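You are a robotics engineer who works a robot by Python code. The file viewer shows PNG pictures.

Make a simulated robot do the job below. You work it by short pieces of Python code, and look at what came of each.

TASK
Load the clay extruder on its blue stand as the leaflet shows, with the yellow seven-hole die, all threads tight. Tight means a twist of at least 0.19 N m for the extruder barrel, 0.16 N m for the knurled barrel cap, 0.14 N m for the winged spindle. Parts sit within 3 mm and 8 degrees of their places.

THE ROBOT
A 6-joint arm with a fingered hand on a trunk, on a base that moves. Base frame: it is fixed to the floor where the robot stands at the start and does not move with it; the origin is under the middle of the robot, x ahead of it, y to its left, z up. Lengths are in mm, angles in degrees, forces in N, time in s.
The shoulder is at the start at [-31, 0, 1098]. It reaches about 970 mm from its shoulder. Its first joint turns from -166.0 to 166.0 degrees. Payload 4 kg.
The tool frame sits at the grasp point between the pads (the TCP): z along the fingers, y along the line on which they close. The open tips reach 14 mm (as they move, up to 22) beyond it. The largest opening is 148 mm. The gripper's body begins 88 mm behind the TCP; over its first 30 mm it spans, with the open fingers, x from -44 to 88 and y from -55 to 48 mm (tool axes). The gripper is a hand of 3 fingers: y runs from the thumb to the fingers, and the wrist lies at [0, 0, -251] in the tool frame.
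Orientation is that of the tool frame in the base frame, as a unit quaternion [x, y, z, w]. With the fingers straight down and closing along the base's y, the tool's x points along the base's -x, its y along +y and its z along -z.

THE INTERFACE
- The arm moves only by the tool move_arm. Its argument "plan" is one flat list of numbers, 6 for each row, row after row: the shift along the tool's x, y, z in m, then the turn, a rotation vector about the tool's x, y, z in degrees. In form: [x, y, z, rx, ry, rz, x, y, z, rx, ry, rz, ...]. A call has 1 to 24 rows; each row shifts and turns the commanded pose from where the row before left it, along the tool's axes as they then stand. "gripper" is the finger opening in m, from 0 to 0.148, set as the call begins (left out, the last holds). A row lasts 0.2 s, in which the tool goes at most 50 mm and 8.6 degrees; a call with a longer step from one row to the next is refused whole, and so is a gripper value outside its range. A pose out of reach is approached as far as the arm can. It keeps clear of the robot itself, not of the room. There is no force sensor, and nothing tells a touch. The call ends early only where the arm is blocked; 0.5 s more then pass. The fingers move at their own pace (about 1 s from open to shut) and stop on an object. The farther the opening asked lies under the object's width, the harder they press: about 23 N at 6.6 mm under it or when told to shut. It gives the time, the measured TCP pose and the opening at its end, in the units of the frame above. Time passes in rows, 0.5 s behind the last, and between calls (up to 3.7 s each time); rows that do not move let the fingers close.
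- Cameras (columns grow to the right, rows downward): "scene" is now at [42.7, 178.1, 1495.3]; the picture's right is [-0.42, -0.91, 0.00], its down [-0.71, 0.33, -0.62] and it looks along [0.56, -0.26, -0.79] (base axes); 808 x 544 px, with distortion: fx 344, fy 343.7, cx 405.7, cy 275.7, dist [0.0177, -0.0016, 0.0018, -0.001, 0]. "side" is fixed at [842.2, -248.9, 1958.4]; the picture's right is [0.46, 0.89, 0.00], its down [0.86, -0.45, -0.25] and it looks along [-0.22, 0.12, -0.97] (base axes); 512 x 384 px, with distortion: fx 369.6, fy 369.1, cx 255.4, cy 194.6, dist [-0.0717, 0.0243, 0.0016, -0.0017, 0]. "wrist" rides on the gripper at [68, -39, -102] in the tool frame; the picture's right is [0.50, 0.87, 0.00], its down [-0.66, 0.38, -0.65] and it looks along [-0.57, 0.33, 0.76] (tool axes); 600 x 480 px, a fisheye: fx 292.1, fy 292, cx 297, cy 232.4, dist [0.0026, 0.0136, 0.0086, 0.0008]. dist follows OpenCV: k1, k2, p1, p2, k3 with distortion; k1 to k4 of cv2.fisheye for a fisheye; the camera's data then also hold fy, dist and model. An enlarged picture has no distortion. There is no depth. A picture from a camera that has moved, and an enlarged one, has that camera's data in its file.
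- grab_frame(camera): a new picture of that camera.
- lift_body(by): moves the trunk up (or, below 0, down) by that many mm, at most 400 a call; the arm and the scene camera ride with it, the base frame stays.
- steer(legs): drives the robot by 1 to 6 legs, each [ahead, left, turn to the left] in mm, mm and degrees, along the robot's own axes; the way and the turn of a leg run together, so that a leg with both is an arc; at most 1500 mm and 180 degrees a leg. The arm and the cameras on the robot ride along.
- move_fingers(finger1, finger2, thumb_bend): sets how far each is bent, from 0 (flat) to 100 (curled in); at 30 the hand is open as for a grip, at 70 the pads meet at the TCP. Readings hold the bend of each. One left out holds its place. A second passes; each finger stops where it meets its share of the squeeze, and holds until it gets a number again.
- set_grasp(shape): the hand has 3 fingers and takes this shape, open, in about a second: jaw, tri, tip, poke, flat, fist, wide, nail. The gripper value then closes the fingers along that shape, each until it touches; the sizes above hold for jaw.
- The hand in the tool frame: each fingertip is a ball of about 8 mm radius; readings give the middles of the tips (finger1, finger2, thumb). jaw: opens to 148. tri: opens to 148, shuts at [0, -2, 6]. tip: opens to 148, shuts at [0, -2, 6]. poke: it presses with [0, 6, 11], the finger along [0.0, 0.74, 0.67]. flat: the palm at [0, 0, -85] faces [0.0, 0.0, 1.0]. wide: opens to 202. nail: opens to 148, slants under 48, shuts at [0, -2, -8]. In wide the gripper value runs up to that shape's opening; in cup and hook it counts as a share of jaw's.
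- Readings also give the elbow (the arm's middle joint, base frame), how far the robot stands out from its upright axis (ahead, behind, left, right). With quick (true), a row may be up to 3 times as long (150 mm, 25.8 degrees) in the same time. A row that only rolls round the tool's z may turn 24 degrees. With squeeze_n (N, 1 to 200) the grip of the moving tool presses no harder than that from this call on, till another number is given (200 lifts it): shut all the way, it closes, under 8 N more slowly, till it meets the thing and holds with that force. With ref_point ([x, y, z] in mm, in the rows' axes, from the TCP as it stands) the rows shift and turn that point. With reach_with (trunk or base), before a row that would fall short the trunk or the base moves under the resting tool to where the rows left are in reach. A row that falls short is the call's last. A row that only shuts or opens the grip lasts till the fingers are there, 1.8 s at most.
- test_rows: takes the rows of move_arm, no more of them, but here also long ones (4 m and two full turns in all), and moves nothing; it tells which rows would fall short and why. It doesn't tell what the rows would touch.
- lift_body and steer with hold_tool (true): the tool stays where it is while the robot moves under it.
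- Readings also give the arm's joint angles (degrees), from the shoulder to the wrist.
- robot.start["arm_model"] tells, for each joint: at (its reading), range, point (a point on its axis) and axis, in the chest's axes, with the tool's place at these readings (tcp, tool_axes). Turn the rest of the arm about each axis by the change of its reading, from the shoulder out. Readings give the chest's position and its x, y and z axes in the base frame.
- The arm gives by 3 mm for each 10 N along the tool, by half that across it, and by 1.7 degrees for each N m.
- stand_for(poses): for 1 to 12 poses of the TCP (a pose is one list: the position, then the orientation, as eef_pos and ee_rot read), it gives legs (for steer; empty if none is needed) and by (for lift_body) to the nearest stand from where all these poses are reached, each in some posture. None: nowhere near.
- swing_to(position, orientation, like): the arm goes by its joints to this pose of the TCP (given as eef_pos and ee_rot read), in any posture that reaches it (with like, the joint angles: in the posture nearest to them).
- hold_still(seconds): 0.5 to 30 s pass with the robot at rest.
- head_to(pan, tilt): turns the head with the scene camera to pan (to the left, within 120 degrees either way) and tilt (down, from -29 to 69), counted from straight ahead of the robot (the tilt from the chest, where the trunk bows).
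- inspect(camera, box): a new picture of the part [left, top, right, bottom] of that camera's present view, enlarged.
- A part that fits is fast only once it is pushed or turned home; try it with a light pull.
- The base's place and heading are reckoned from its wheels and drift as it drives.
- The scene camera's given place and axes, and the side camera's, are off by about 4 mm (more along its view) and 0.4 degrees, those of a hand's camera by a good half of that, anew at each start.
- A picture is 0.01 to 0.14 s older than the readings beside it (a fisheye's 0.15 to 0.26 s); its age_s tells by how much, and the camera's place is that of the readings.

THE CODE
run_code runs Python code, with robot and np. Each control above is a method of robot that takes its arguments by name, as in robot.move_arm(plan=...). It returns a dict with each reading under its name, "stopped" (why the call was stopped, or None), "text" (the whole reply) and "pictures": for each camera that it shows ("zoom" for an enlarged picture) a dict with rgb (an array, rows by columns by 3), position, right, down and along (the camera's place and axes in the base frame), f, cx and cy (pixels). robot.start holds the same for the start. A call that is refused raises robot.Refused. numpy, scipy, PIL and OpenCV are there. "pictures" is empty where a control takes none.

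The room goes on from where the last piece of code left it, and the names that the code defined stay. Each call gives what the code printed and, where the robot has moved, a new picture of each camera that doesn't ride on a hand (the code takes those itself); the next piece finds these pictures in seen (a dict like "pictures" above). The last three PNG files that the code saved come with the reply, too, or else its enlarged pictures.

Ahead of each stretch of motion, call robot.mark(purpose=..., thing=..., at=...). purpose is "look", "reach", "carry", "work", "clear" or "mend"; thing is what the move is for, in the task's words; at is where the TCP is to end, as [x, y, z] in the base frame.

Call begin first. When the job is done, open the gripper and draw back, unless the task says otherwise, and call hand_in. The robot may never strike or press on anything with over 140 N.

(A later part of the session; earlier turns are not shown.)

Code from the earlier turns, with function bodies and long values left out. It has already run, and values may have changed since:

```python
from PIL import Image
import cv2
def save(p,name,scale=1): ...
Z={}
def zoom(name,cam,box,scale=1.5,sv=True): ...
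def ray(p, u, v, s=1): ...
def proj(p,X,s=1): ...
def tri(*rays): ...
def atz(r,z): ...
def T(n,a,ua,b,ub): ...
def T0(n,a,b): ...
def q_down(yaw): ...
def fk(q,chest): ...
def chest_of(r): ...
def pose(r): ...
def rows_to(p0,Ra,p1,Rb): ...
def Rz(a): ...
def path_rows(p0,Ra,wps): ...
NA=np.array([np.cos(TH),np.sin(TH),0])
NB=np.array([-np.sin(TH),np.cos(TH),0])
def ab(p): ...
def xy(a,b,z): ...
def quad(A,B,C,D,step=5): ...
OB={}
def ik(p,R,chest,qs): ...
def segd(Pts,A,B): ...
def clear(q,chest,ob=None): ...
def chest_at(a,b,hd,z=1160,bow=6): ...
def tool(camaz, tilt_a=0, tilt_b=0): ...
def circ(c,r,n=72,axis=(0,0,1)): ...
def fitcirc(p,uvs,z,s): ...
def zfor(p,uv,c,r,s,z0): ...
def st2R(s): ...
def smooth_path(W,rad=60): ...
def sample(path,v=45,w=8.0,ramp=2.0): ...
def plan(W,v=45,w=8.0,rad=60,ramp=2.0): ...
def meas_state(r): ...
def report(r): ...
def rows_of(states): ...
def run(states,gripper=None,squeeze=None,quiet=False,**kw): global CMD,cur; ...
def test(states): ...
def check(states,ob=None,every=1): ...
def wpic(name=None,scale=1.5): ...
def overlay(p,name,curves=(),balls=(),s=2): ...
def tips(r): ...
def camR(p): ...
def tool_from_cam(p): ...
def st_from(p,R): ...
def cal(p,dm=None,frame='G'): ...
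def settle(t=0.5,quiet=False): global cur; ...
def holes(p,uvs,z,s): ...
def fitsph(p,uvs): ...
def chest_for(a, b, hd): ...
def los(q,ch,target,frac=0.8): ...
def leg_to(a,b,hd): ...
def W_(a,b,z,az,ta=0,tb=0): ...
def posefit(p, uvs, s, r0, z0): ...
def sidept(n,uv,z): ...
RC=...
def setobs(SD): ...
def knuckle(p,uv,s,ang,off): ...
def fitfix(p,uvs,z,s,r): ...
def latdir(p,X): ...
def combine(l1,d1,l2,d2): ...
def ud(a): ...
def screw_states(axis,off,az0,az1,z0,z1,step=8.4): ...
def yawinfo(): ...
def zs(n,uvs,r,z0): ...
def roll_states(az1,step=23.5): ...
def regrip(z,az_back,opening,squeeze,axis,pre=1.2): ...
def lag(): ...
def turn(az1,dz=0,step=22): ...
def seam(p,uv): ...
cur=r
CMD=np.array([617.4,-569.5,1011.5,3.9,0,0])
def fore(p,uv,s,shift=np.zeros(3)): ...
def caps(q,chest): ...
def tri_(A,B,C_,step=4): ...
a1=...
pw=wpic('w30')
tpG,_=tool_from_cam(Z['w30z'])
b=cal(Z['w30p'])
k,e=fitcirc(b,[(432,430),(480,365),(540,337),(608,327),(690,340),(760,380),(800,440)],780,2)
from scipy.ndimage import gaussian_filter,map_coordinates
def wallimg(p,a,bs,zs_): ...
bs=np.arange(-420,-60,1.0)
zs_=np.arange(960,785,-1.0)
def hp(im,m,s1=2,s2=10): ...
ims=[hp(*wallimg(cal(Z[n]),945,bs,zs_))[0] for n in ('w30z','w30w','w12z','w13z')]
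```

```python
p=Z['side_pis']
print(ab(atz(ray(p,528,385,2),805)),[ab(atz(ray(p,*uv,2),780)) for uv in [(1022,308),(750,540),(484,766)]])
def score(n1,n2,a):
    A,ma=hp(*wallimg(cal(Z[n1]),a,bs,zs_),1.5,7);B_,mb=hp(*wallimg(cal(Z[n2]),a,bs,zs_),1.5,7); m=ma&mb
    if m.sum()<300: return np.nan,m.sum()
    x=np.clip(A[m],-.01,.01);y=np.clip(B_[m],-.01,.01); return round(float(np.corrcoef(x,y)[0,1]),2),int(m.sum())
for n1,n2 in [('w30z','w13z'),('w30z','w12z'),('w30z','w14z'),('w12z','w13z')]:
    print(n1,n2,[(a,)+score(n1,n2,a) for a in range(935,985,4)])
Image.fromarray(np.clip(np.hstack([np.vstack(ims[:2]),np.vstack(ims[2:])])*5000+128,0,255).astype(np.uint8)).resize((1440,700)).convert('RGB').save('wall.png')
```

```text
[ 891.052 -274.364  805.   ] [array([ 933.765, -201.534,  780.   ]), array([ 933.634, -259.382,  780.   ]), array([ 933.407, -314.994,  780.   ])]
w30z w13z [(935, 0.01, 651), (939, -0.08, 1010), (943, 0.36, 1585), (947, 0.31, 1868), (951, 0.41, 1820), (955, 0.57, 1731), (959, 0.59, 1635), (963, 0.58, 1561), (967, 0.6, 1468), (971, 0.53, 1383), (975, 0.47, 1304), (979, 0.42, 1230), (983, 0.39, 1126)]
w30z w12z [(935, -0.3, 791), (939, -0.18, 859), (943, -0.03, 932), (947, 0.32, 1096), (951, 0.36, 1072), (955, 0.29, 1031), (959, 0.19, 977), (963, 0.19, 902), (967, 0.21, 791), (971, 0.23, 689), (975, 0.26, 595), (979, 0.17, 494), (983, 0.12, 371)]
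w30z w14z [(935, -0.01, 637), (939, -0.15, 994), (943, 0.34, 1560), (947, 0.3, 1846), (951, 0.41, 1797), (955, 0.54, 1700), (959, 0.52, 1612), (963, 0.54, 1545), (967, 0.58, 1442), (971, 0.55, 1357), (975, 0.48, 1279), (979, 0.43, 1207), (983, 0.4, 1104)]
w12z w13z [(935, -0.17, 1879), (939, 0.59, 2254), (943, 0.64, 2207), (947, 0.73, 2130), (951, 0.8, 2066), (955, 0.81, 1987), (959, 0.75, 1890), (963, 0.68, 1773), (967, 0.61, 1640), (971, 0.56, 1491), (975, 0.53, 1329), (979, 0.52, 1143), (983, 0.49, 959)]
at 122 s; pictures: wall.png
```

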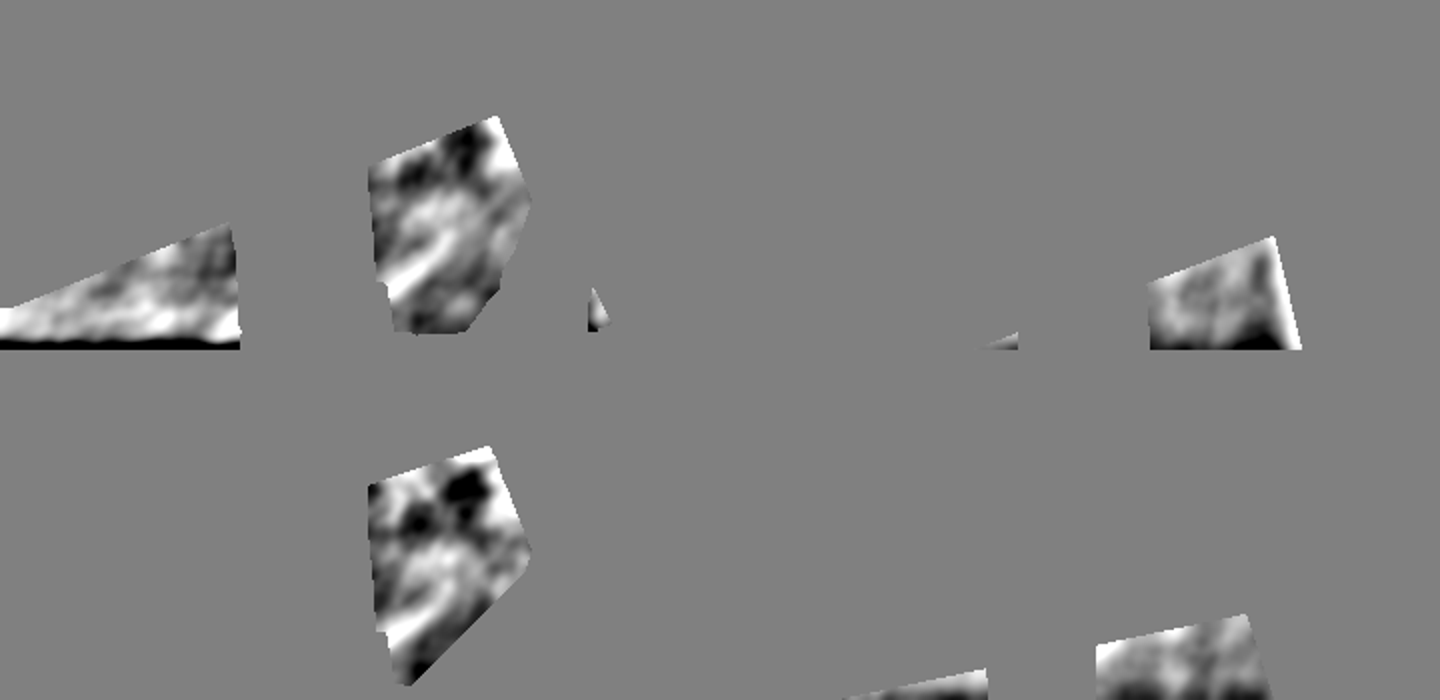

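```python
zoom('w30x','wrist',[195,275,285,375],sv=False)
OB['wall']=quad(xy(943,100,780),xy(943,-500,780),xy(943,-500,1400),xy(943,100,1400),5)
SD=np.array([10,3,0]); OB['race']=quad(*[x+SD for x in RC],4); OB['raceback']=quad(*[x+SD+NA*3.5-[0,0,2] for x in RC],4); OB['rib']=tri_(xy(850,-298,780),xy(670,-298,780),xy(794,-298,1000))
a1=plan([W_(887,-240,856,131,-2.7),W_(892,-275,838,131,-3.5)],rad=30,v=25,ramp=2); check(a1)
r=run(a1); settle()
pw=wpic('w31'); print(ab(tool_from_cam(pw)[0]),ab(CMD[:3]),ab(cur['eef_pos']))
zoom('w31w','wrist',[320,230,420,370],sv=False); zoom('w31v','wrist',[300,190,420,300],sv=False)
pz=zoom('w31z','wrist',[240,140,360,260],2)
zoom('side_p2','side',[265,235,360,330],2)
bs=np.arange(-480,-200,1.0); zs_=np.arange(930,790,-1.0)
for n1,n2 in [('w30x','w31w'),('w30z','w31w'),('w30w','w31w')]:
    print(n1,n2,[(a,)+score(n1,n2,a) for a in range(936,976,2)])
```

```text
w30x (600, 600, 3) 1472.6 622.5 -216.6 [838.3  70.  963.1] [ 0.461 -0.485 -0.743]
7 rows; end q [ 0. 62.  0. 63.  0. 47. -0.] {'clayleaf': ('upper', 147.5, array([ 928., -100.,  838.])), 'race': ('neck', 21.3, array([909., -35., 858.])), 'wall': ('palm', 9.1, array([ 928., -100.,  838.])), 'raceback': ('neck', 17.9, array([909., -35., 858.])), 'rib': ('f2a', 12.7, array([ 928., -100.,  838.]))}
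t 124.2 stop None | meas [927.9   -99.6   838.6   131.284  -3.668  -0.063] | meas-cmd [-0.184  0.146  0.6    0.284 -0.168 -0.063] | gap 29.8 | q [0.4, 61.7, 0.0, 63.1, 0.1, 46.9, -0.6]
t 124.7 stop None | meas [927.8   -99.4   838.6   131.284  -3.741   0.025] | meas-cmd [-0.284  0.346  0.6    0.284 -0.241  0.025] | gap 29.8 | q [0.4, 61.7, 0.0, 63.1, 0.0, 46.8, -0.4]
[ 890.478 -275.428  838.049] [ 892. -275.  838.] [ 891.787 -274.606  838.6  ]
w31w (600, 600, 3) 1086.6 -6.8 9.5 [868.5 -42.6 937.3] [ 0.479 -0.483 -0.733]
w31v (600, 600, 3) 1345.7 -14.0 235.8 [868.5 -42.6 937.3] [ 0.479 -0.483 -0.733]
w31z (600, 600, 3) 1391.7 284.6 464.2 [868.5 -42.6 937.3] [ 0.479 -0.483 -0.733]
side_p2 (384, 512, 3) 1463.4 26.5 -160.3 [ 842.2 -248.9 1958.4] [-0.222  0.115 -0.968]
w30x w31w [(936, 0.15, 2246), (938, 0.22, 2281), (940, 0.29, 2313), (942, 0.33, 2298), (944, 0.34, 2281), (946, 0.3, 2252), (948, 0.33, 2181), (950, 0.34, 2105), (952, 0.36, 2001), (954, 0.39, 1893), (956, 0.45, 1807), (958, 0.5, 1730), (960, 0.57, 1620), (962, 0.58, 1523), (964, 0.55, 1418), (966, 0.54, 1328), (968, 0.51, 1235), (970, 0.51, 1137), (972, 0.47, 1045), (974, 0.47, 942)]
w30z w31w [(936, -0.16, 1419), (938, -0.09, 1476), (940, -0.02, 1497), (942, -0.06, 1510), (944, -0.09, 1503), (946, -0.14, 1490), (948, -0.15, 1442), (950, -0.17, 1365), (952, -0.14, 1290), (954, -0.07, 1205), (956, 0.04, 1138), (958, 0.19, 1073), (960, 0.37, 992), (962, 0.44, 914), (964, 0.48, 827), (966, 0.33, 764), (968, 0.12, 693), (970, -0.08, 617), (972, -0.18, 556), (974, -0.2, 485)]
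w30w w31w [(936, nan, np.int64(0)), (938, nan, np.int64(0)), (940, nan, np.int64(0)), (942, nan, np.int64(0)), (944, nan, np.int64(0)), (946, nan, np.int64(0)), (948, nan, np.int64(0)), (950, nan, np.int64(0)), (952, nan, np.int64(0)), (954, nan, np.int64(0)), (956, nan, np.int64(0)), (958, nan, np.int64(0)), (960, nan, np.int64(0)), (962, nan, np.int64(0)), (964, nan, np.int64(0)), (966, nan, np.int64(0)), (968, nan, np.int64(0)), (970, nan, np.int64(0)), (972, nan, np.int64(0)), (974, nan, np.int64(0))]
at 125 s; pictures: scene, side, w31.png, w31z.png, side_p2.png
```

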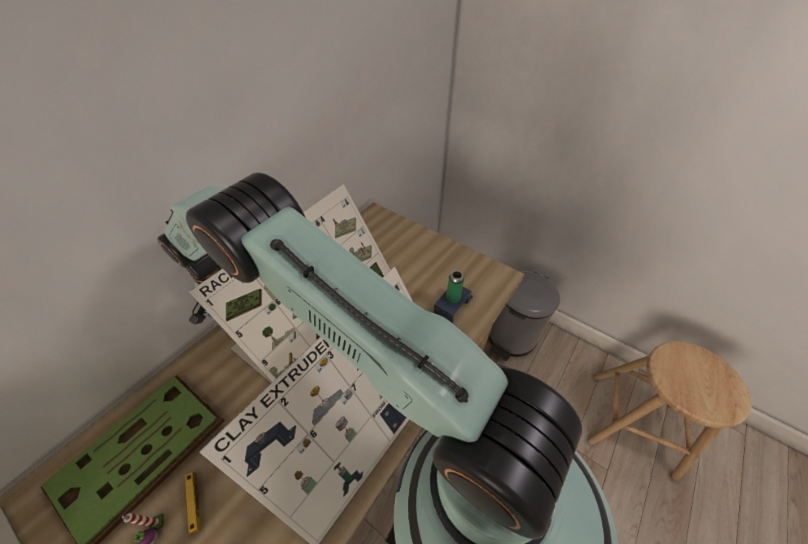

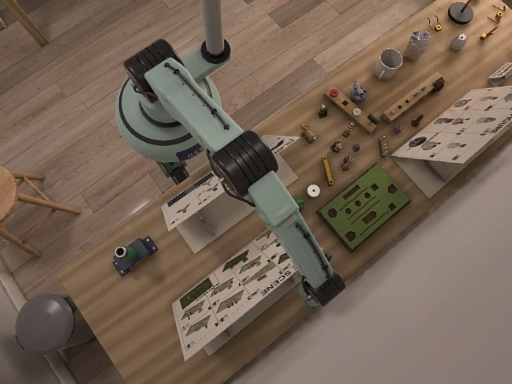

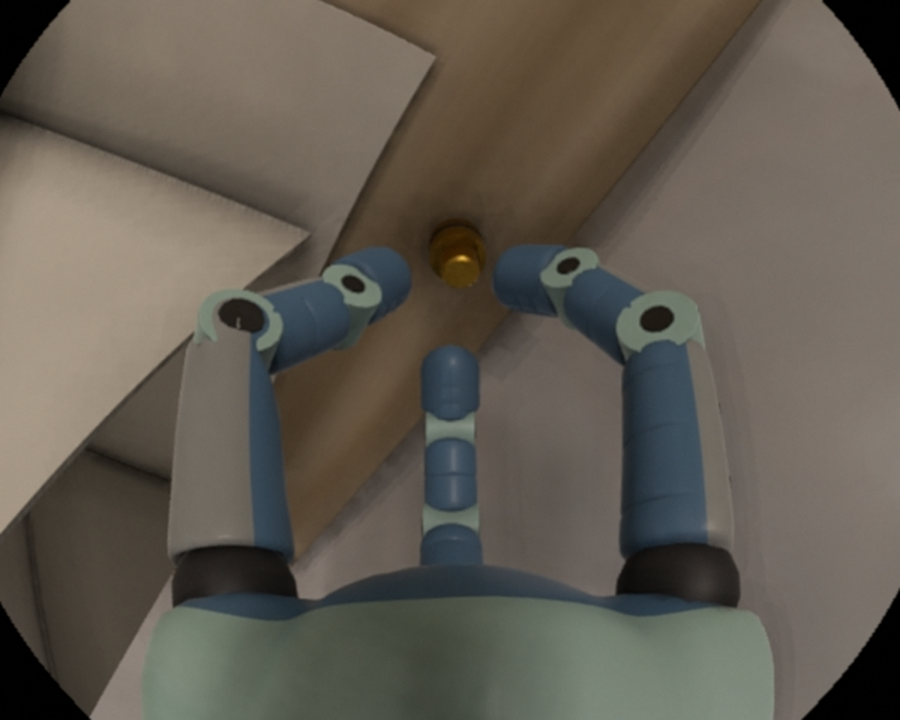

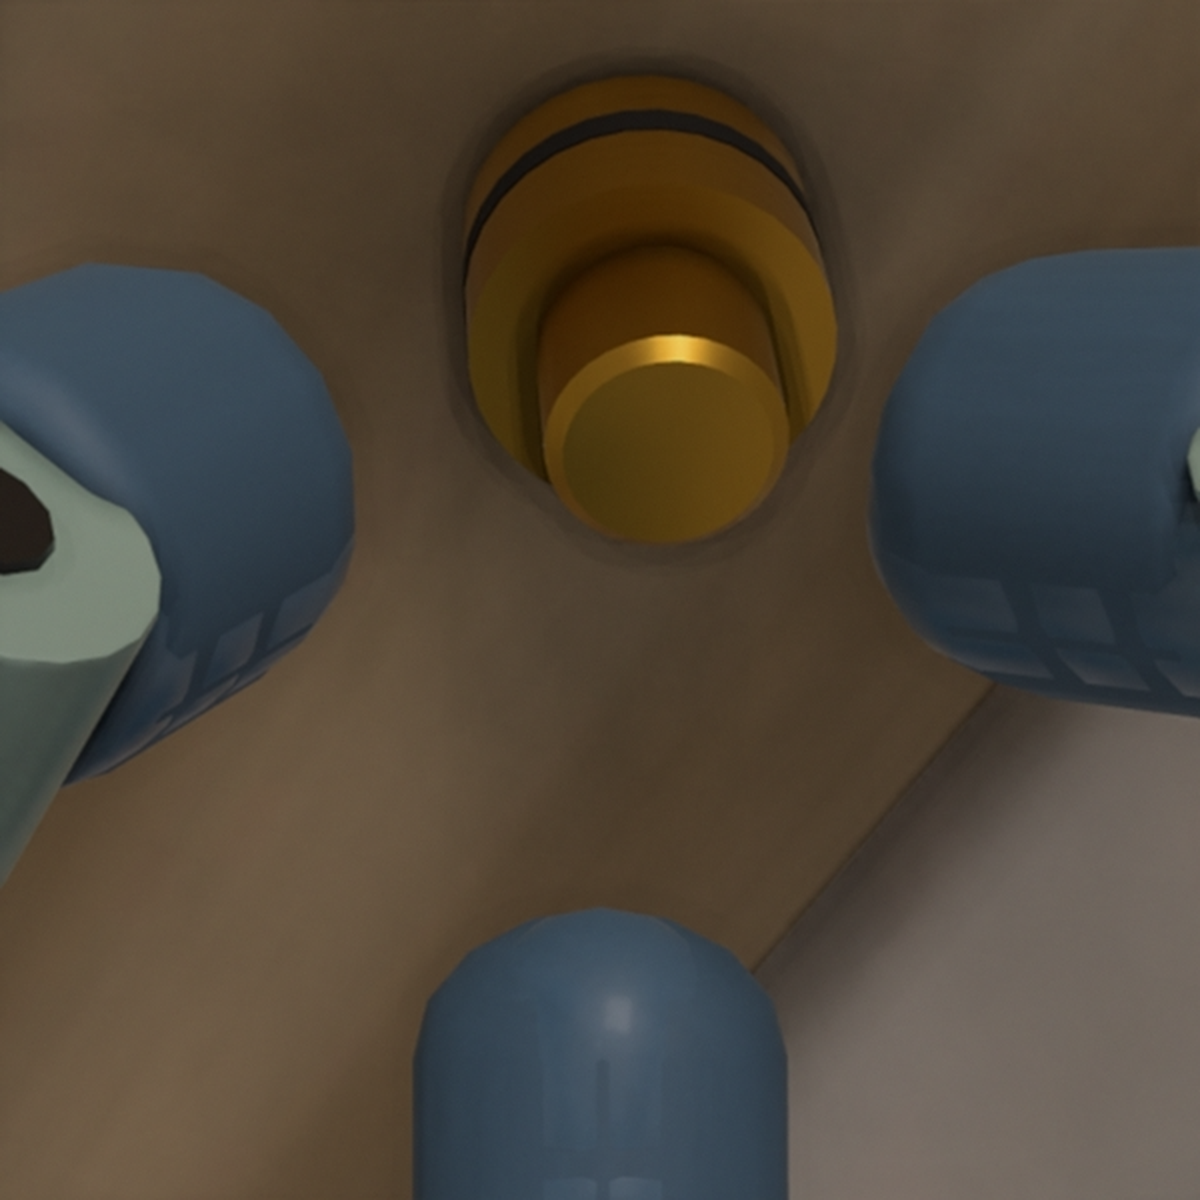

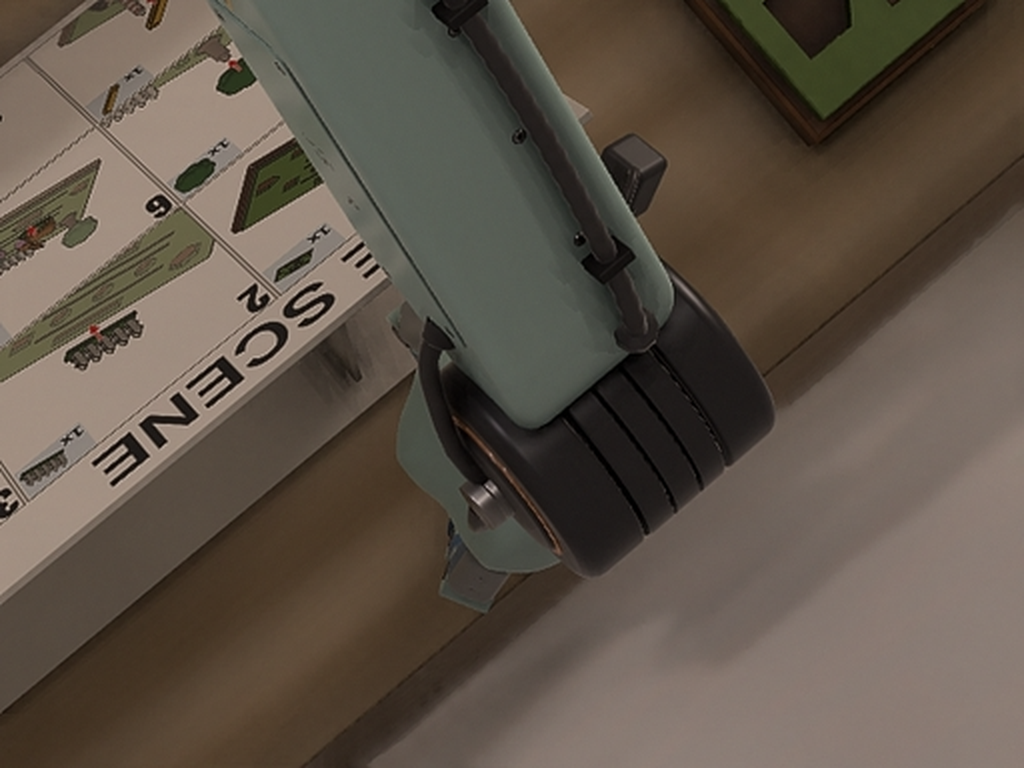

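```python
b=cal(Z['w31z']); tpG,_=tool_from_cam(Z['w31z']); zt=tpG[2]-838.3
for z in (804,805,806): print(z,fitcirc(b,[(561,455),(595,387),(668,361),(740,385),(772,447),(740,515),(665,542),(595,520)],z+zt,2))
k=fitcirc(b,[(561,455),(595,387),(668,361),(740,385),(772,447),(740,515),(665,542),(595,520)],805+zt,2)[0]
print(fitcirc(b,[(467,340),(490,260),(560,205),(655,183),(760,210),(818,270),(837,335),(815,420),(500,435)],794+zt,2),fitcirc(b,[(470,200),(520,122),(580,87),(640,74),(720,90),(780,140)],780+zt,2))
tgt=CMD[:2]+k[:2]-tpG[:2]; print(tgt,ab(np.r_[tgt,0]))
OB['wall']=quad(xy(955,100,780),xy(955,-500,780),xy(955,-500,1400),xy(955,100,1400),5)
a1=plan([[tgt[0],tgt[1],823,131,-1,0],[tgt[0],tgt[1],809.5,131,-1,0]],v=8,w=2,rad=6,ramp=1); check(a1)
r=run(a1); settle()
pz=zoom('w32z','wrist',[240,160,360,280],sv=False); print(tool_from_cam(pz)[0])
overlay(cal(pz,frame='T'),'o2.png',curves=[circ([0,0,4.5],5.9),circ([0,0,5.5],6.9),circ([0,0,15.5],11),circ([0,0,29.5],11)])
```

```text
804 (array([933.701, -99.223,   6.125]), np.float64(0.1070507714561435))
805 (array([933.197, -98.795,   6.08 ]), np.float64(0.10626370866036439))
806 (array([932.693, -98.368,   6.035]), np.float64(0.10547664586571504))
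(array([933.087, -98.69 ,  11.145]), np.float64(0.3890393891011179)) (array([933.233, -98.655,  10.947]), np.float64(0.0606008212083502))
[934.61  -98.085] [ 898.723 -274.615    0.   ]
5 rows; end q [ 0. 68.  0. 54.  0. 52. -0.] {'clayleaf': ('upper', 116.8, array([935., -98., 810.])), 'race': ('fore1', 20.7, array([935., -98., 810.])), 'wall': ('palm', 10.1, array([935., -98., 813.])), 'raceback': ('fore1', 20.2, array([935., -98., 810.])), 'rib': ('f2a', 13.2, array([930., -99., 835.]))}
t 125.9 stop None | meas [934.    -98.1   808.9   131.284  -1.026   0.34 ] | meas-cmd [-0.61  -0.015 -0.6    0.284 -0.026  0.34 ] | gap 29.8 | q [0.2, 68.0, 0.0, 54.4, -0.4, 52.0, 0.0]
t 126.4 stop None | meas [933.8   -98.1   809.4   131.284  -1.026   0.34 ] | meas-cmd [-0.81  -0.015 -0.1    0.284 -0.026  0.34 ] | gap 29.8 | q [0.2, 68.1, 0.0, 54.4, -0.4, 51.9, 0.0]
w32z (600, 600, 3) 1409.2 284.4 363.4 [878.9 -39.  908.1] [ 0.445 -0.492 -0.748]
[932.53  -98.091 807.035]
at 126 s; pictures: scene, side, o2.png
```

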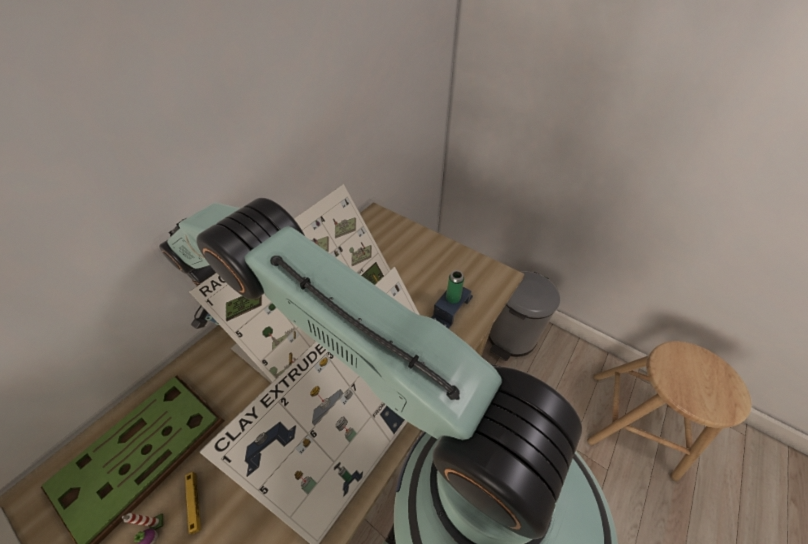

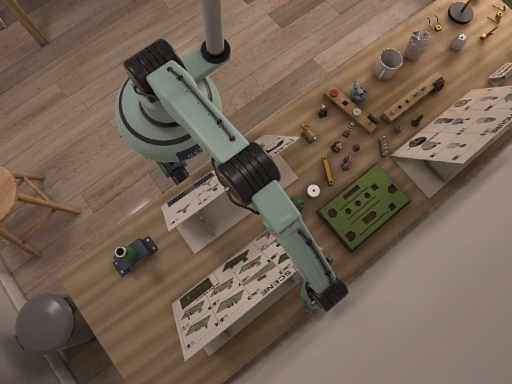

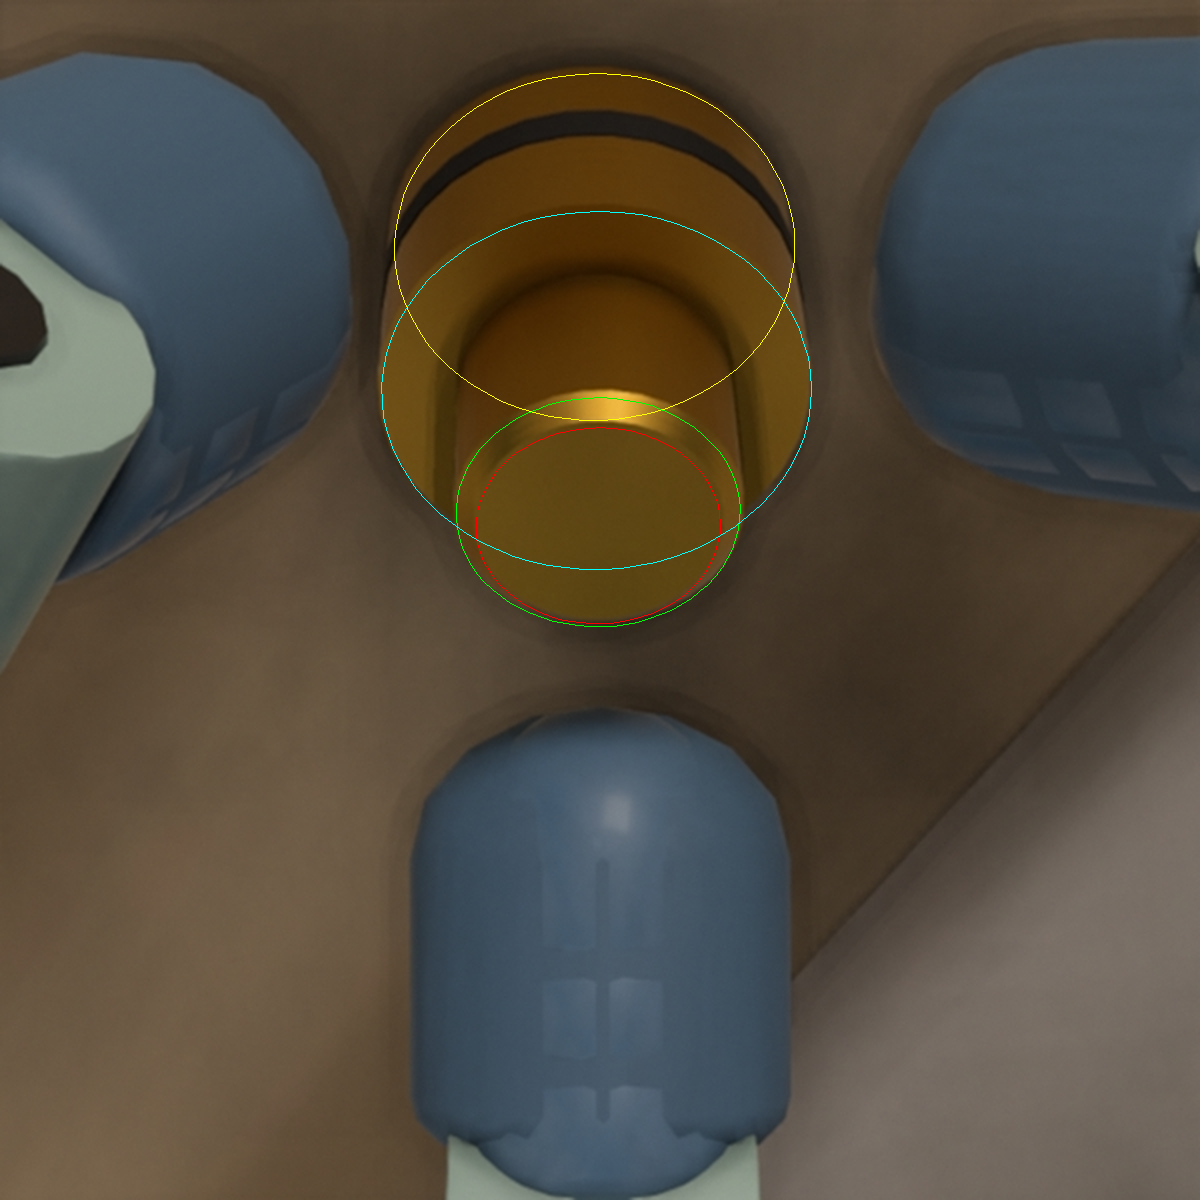

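```python
s=CMD.copy(); s[2]=808.0
r=run([s]*6,gripper=0,squeeze=7); settle(); print(cur['fingertips'])
pz=zoom('w33z','wrist',[240,160,360,280],sv=False); print(tool_from_cam(pz)[0])
overlay(cal(pz,frame='T'),'o2.png',curves=[circ([0,0,3],5.9),circ([0,0,4],6.9),circ([0,0,14],11),circ([0,0,28],11)])
```

```text
t 127.9 stop None | meas [933.6   -98.    809.    131.284  -1.026   0.34 ] | meas-cmd [-1.01   0.085  1.     0.284 -0.026  0.34 ] | gap 10.0 | q [0.2, 68.1, 0.0, 54.4, -0.4, 51.8, -0.1]
t 128.4 stop None | meas [933.7   -98.    809.    131.284  -1.026   0.34 ] | meas-cmd [-0.91   0.085  1.     0.284 -0.026  0.34 ] | gap 10.4 | q [0.2, 68.1, 0.0, 54.4, -0.4, 51.8, -0.1]
[[11.0, 6.8, 6.1], [-10.6, 7.1, 4.9], [-0.2, -12.9, 6.2]]
w33z (600, 600, 3) 1409.2 284.4 363.4 [878.8 -39.  907.8] [ 0.445 -0.492 -0.748]
[932.45  -97.996 806.69 ]
at 128 s; pictures: scene, side, o2.png
```

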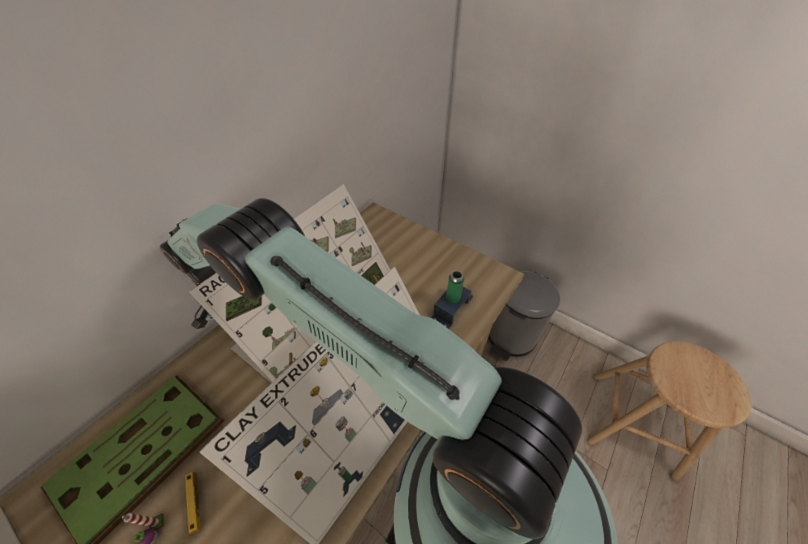

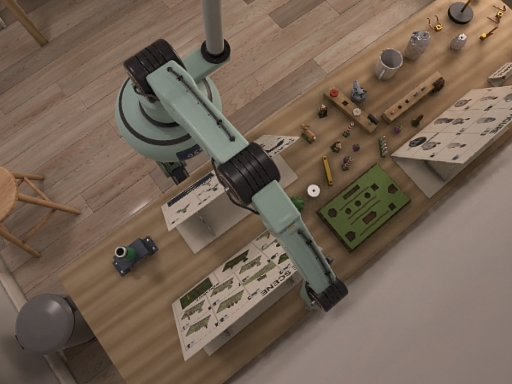

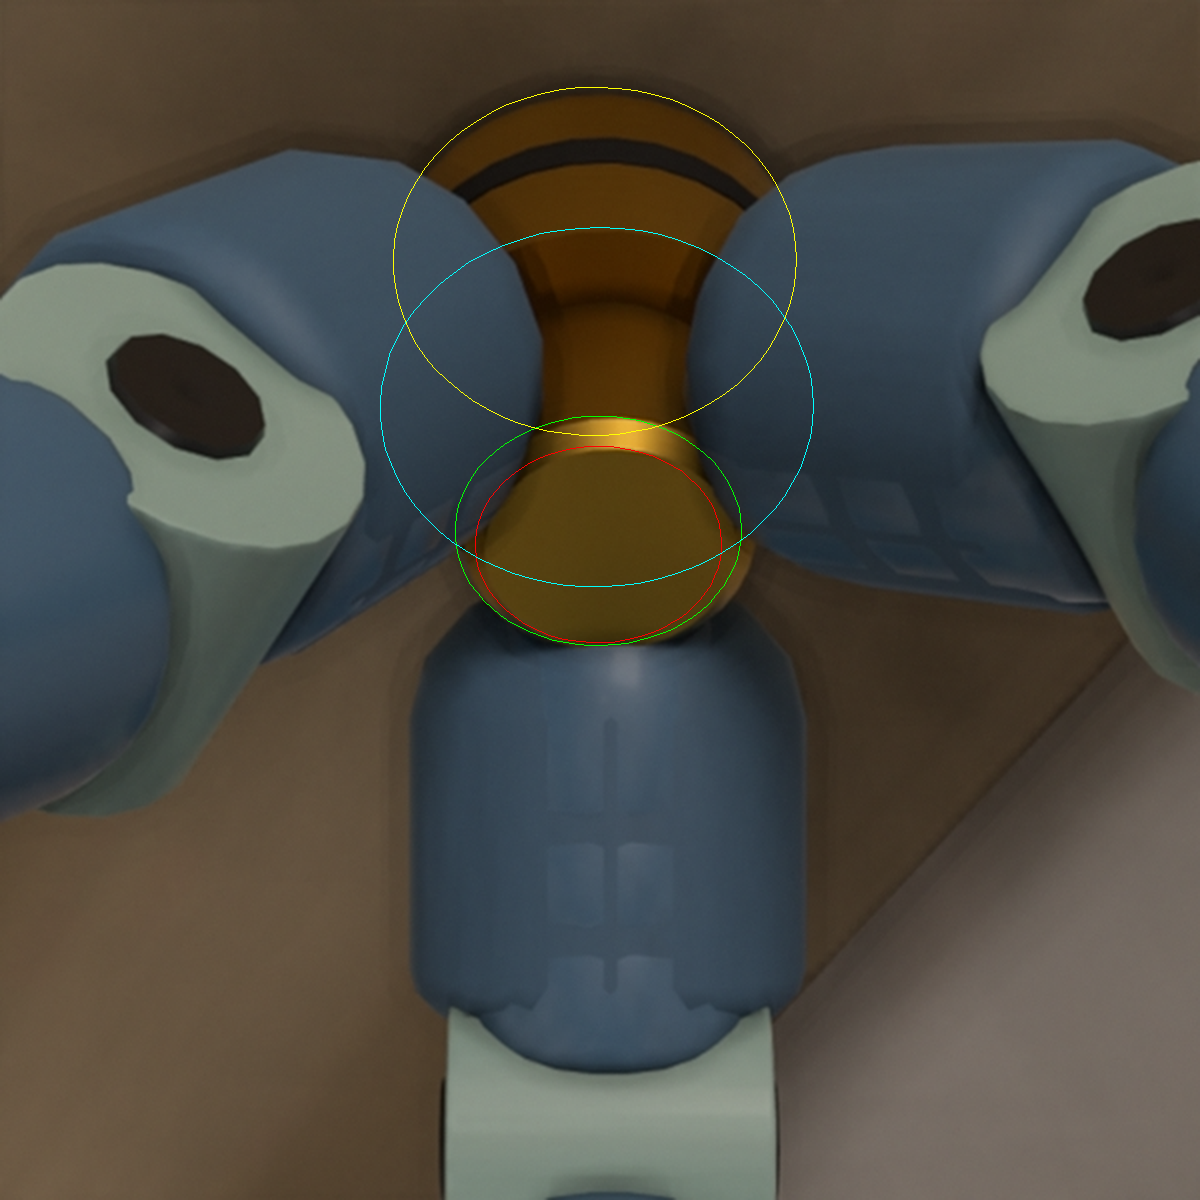

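```python
HELD=[10,18,12]; KN=[52,-43]; TIP=[13,6]
A0=ab(CMD[:3]); AX2=np.array([583.6,-536.8]); S_=ab(np.r_[AX2,0])
a1=plan([W_(A0[0]-1,A0[1],830,131,-1),W_(A0[0]-3,A0[1],1105,131,-1),W_(680,-470,1120,60,0),W_(S_[0],S_[1],1095,12,0),[AX2[0],AX2[1],961,4,0,0]],rad=[5,45,150,90],v=45,ramp=3)
check(a1);test(a1)
robot.mark(purpose='carry',thing='piston',at=[AX2[0],AX2[1],937])
k=int(np.argmax(a1[:,2]>900))
r=run(a1[:k]); assert 8<r['finger_gap']<15
r=run(a1[k:]); settle(); print(cur['fingertips'])
pz=zoom('w34z','wrist',[245,125,355,250],2); print(tool_from_cam(pz)[0])
zoom('scene_s22','scene',[438,252,478,288],1.5)
```

```text
27 rows; end q [ 57.  26.   0. 117.   7.  35.  65.] {'clayleaf': ('f2b', 76.3, array([ 671., -434., 1108.])), 'race': ('f2a', 16.0, array([ 932.,  -99., 1004.])), 'wall': ('palm', 10.4, array([934., -98., 815.])), 'raceback': ('f2a', 12.6, array([ 932.,  -99., 1004.])), 'rib': ('f2a', 15.7, array([934., -98., 815.]))}
27 rows: every row is in reach
fingertips at the last pose, as now bent (base frame): [[590.0, -548.0, 956.0], [571.0, -539.0, 957.0], [589.0, -526.0, 956.0]]
t 129.5 stop None | meas [932.1   -97.9   872.9   131.284  -1.026   0.34 ] | meas-cmd [-1.218  0.436 -0.566  0.284 -0.026  0.34 ] | gap 10.1 | q [0.2, 60.9, 0.0, 58.1, -0.4, 55.3, -0.1]
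t 134.6 stop None | meas [ 584.7   -538.9    961.8      4.458    0.       0.   ] | meas-cmd [ 1.1   -2.1    0.8    0.458  0.     0.   ] | gap 10.2 | q [57.1, 25.8, 0.0, 116.8, 6.9, 35.0, 64.2]
t 135.1 stop None | meas [ 584.7   -538.9    961.9      4.458   -0.105    0.046] | meas-cmd [ 1.1   -2.1    0.9    0.458 -0.105  0.046] | gap 10.2 | q [57.1, 25.7, 0.0, 116.9, 6.9, 34.9, 64.1]
[[11.3, 7.5, 6.4], [-10.4, 6.6, 6.2], [0.2, -11.5, 5.3]]
w34z (600, 600, 3) 1328.4 285.0 518.5 [ 660.9 -532.  1064.3] [-0.649 -0.051 -0.759]
[ 583.059 -538.174  961.906]
scene_s22 (545, 808, 3) 5197.3 -386.1 358.8 [ 268.8  -76.9 1562. ] [ 0.465 -0.445 -0.766]
at 135 s; pictures: scene, side, w34z.png, scene_s22.png
```

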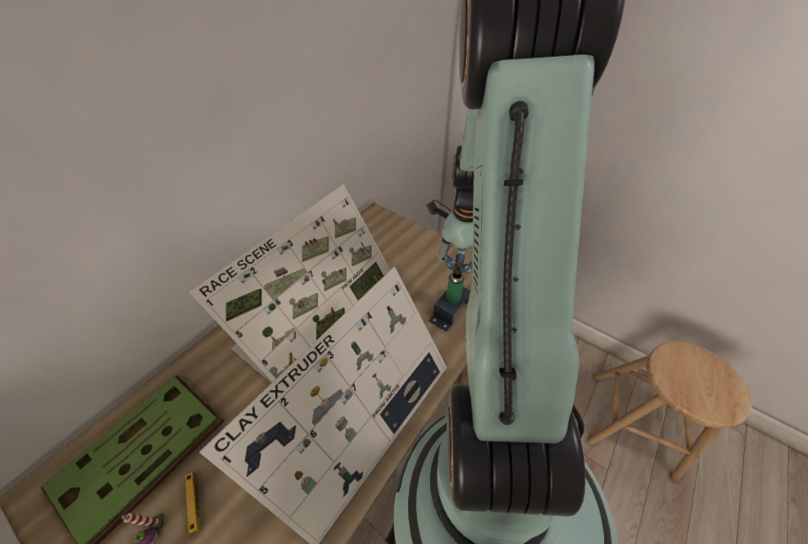

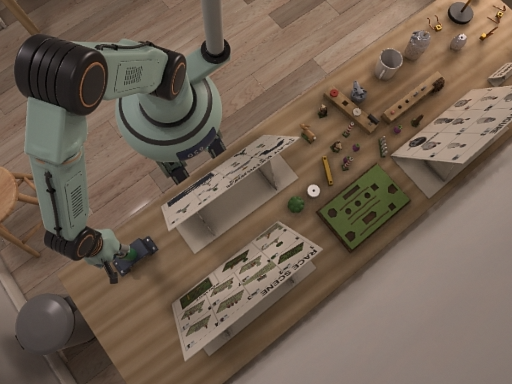

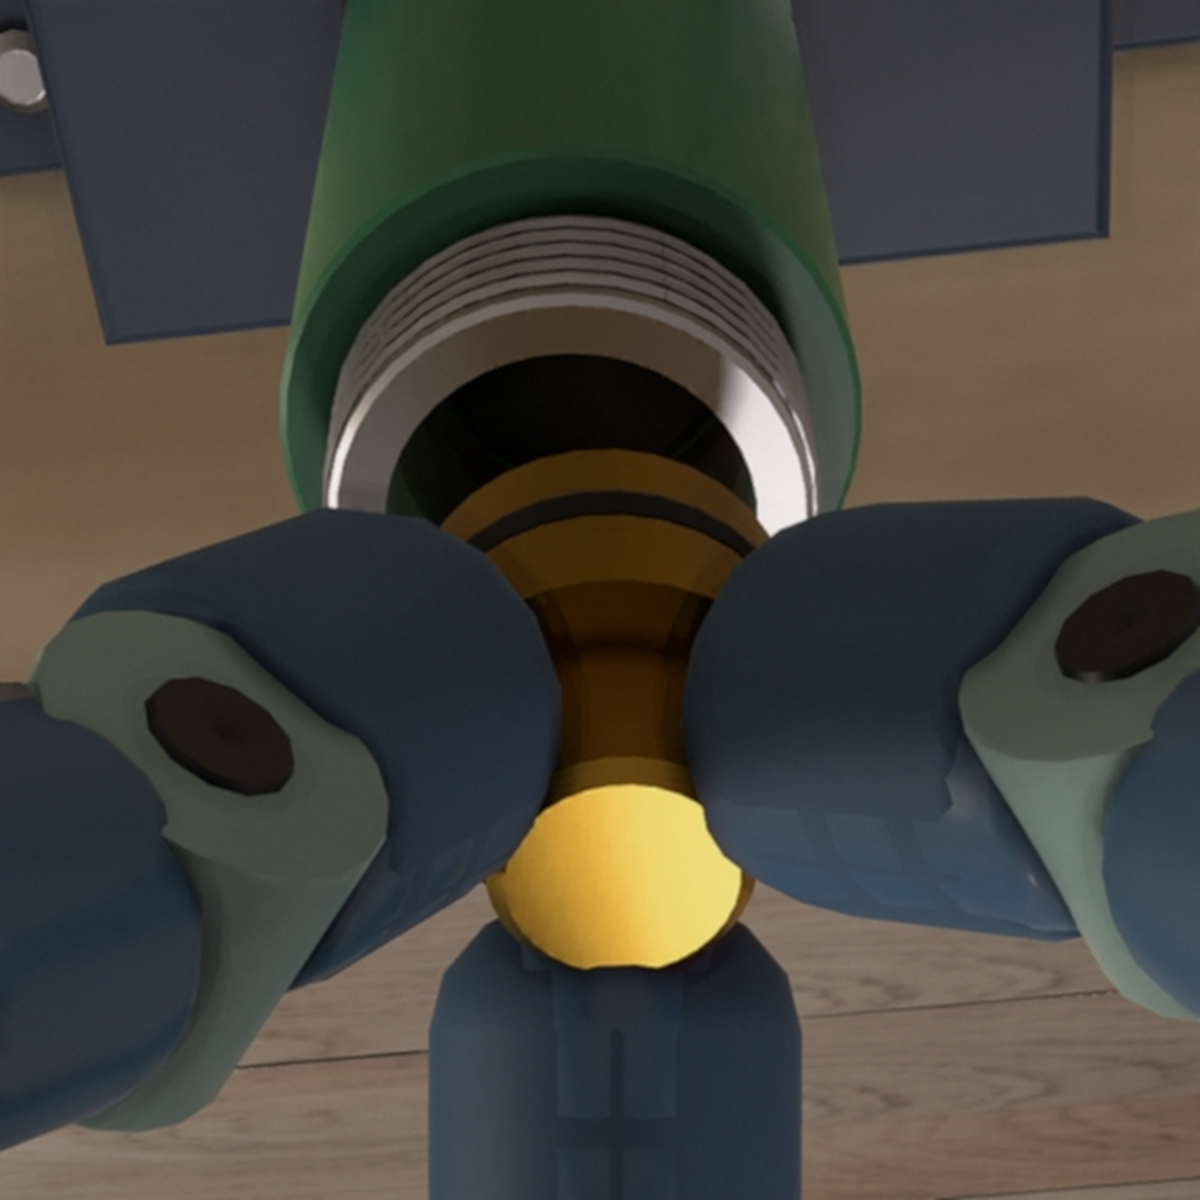

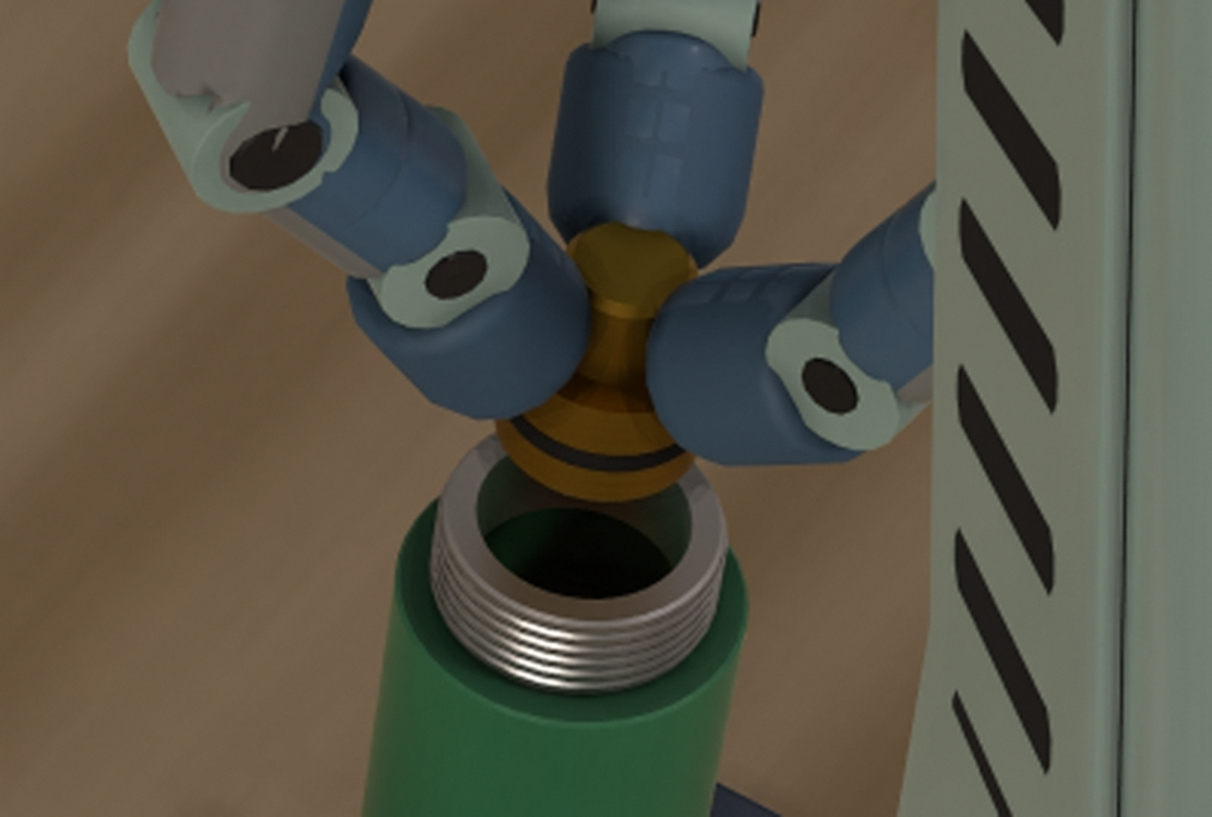

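```python
b=cal(Z['w34z']); tpG,_=tool_from_cam(Z['w34z']); zt=tpG[2]-961.9
bore=fitcirc(b,[(386,508),(400,455),(440,402),(500,366),(572,353),(650,368),(710,408),(745,465),(757,515)],922.5+zt,2); print('bore',bore)
footW=[(443,525),(480,490),(540,460),(610,448),(680,462),(735,497),(768,537)]
print('foot',fitcirc(b,footW,933.9+zt,2)); foot=fitfix(b,footW,933.9+zt,2,10.95); print(foot)
top=fitcirc(b,[(503,875),(535,818),(580,790),(625,784),(680,795),(741,877),(715,937),(660,966),(590,968),(530,937)],958.9+zt,2); print('top',top,tpG)
p=Z['scene_s22']
boreS=fitcirc(p,[(477,510),(485,478),(492,555),(530,587),(590,599),(650,586),(685,550),(692,520),(686,492)],922.5,1.5); print(boreS)
fS=[(496,432),(507,458),(545,487),(605,502),(655,495),(688,473)]
print(fitcirc(p,fS,933.9,1.5)); footS=fitfix(p,fS,933.9,1.5,11.0); print(footS)
topS=fitcirc(p,[(574,255),(590,230),(665,232),(688,265),(675,293),(635,304),(595,290)],958.9,1.5); print(topS)
lW=latdir(b,foot[0]);lS=latdir(p,footS[0])
print(bore[0][:2]-foot[0],boreS[0][:2]-footS[0],combine(lW,bore[0][:2]-foot[0],lS,boreS[0][:2]-footS[0]),'tilt',combine(lW,top[0][:2]-foot[0],lS,topS[0][:2]-footS[0]))
```

```text
bore (array([ 581.944, -537.002,   11.365]), np.float64(0.096413944109905))
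foot (array([ 582.526, -538.703,   10.789]), np.float64(0.09178894561257422))
(array([ 582.329, -538.71 ]), np.float64(0.09))
top (array([ 582.363, -539.509,    6.017]), np.float64(0.09827030351114718)) [ 583.059 -538.174  961.906]
(array([ 573.038, -540.715,   11.585]), np.float64(0.304585120550275))
(array([ 575.168, -543.68 ,   11.305]), np.float64(0.15648390155876335))
(array([ 574.973, -543.331]), np.float64(0.19))
(array([ 575.091, -544.292,    5.871]), np.float64(0.15139954443259285))
[-0.385  1.708] [-1.935  2.616] [-1.279  1.617] tilt [ 0.014 -0.802]
at 135 s; pictures: none, as the robot has not moved
```

```python
print(CMD,HELD,KN,TIP)
for k in OB: print(k, OB[k] if isinstance(OB,dict) else '')
pw=zoom('pw','wrist',[245,125,355,250],2,True)
ps=zoom('ps','scene',[438,252,478,288],1.5,True)
```

```text
[ 583.6 -536.8  961.     4.     0.     0. ] [10, 18, 12] [52, -43] [13, 6]
clayleaf [[ 404.068   17.267  784.   ]
 [ 404.717   13.352  784.   ]
 [ 405.366    9.436  784.   ]
 ...
 [ 621.337 -365.206 1047.   ]
 [ 621.979 -369.105 1047.   ]
 [ 622.622 -373.004 1047.   ]]
race [[ 692.811  -82.246  781.   ]
 [ 693.555  -86.172  781.   ]
 [ 694.299  -90.099  781.   ]
 ...
 [ 918.183 -457.188 1047.   ]
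 [ 918.925 -461.106 1047.   ]
 [ 919.668 -465.025 1047.   ]]
wall [[ 918.373  280.385  780.   ]
 [ 919.319  275.518  780.   ]
 [ 920.265  270.65   780.   ]
 ...
 [1030.966 -298.856 1400.   ]
 [1031.912 -303.723 1400.   ]
 [1032.858 -308.591 1400.   ]]
raceback [[ 696.247  -81.578  779.   ]
 [ 696.991  -85.505  779.   ]
 [ 697.735  -89.431  779.   ]
 ...
 [ 921.619 -456.52  1045.   ]
 [ 922.361 -460.439 1045.   ]
 [ 923.103 -464.357 1045.   ]]
rib [[ 891.244 -130.337  780.   ]
 [ 887.403 -131.084  780.   ]
 [ 883.562 -131.831  780.   ]
 ...
 [ 836.273 -141.023 1000.   ]
 [ 836.273 -141.023 1000.   ]
 [ 836.273 -141.023 1000.   ]]
pw (600, 600, 3) 1328.4 285.0 518.5 [ 660.9 -532.  1064.3] [-0.649 -0.051 -0.759]
ps (545, 808, 3) 5197.3 -386.1 358.8 [ 268.8  -76.9 1562. ] [ 0.465 -0.445 -0.766]
at 135 s; pictures: pw.png, ps.png
```

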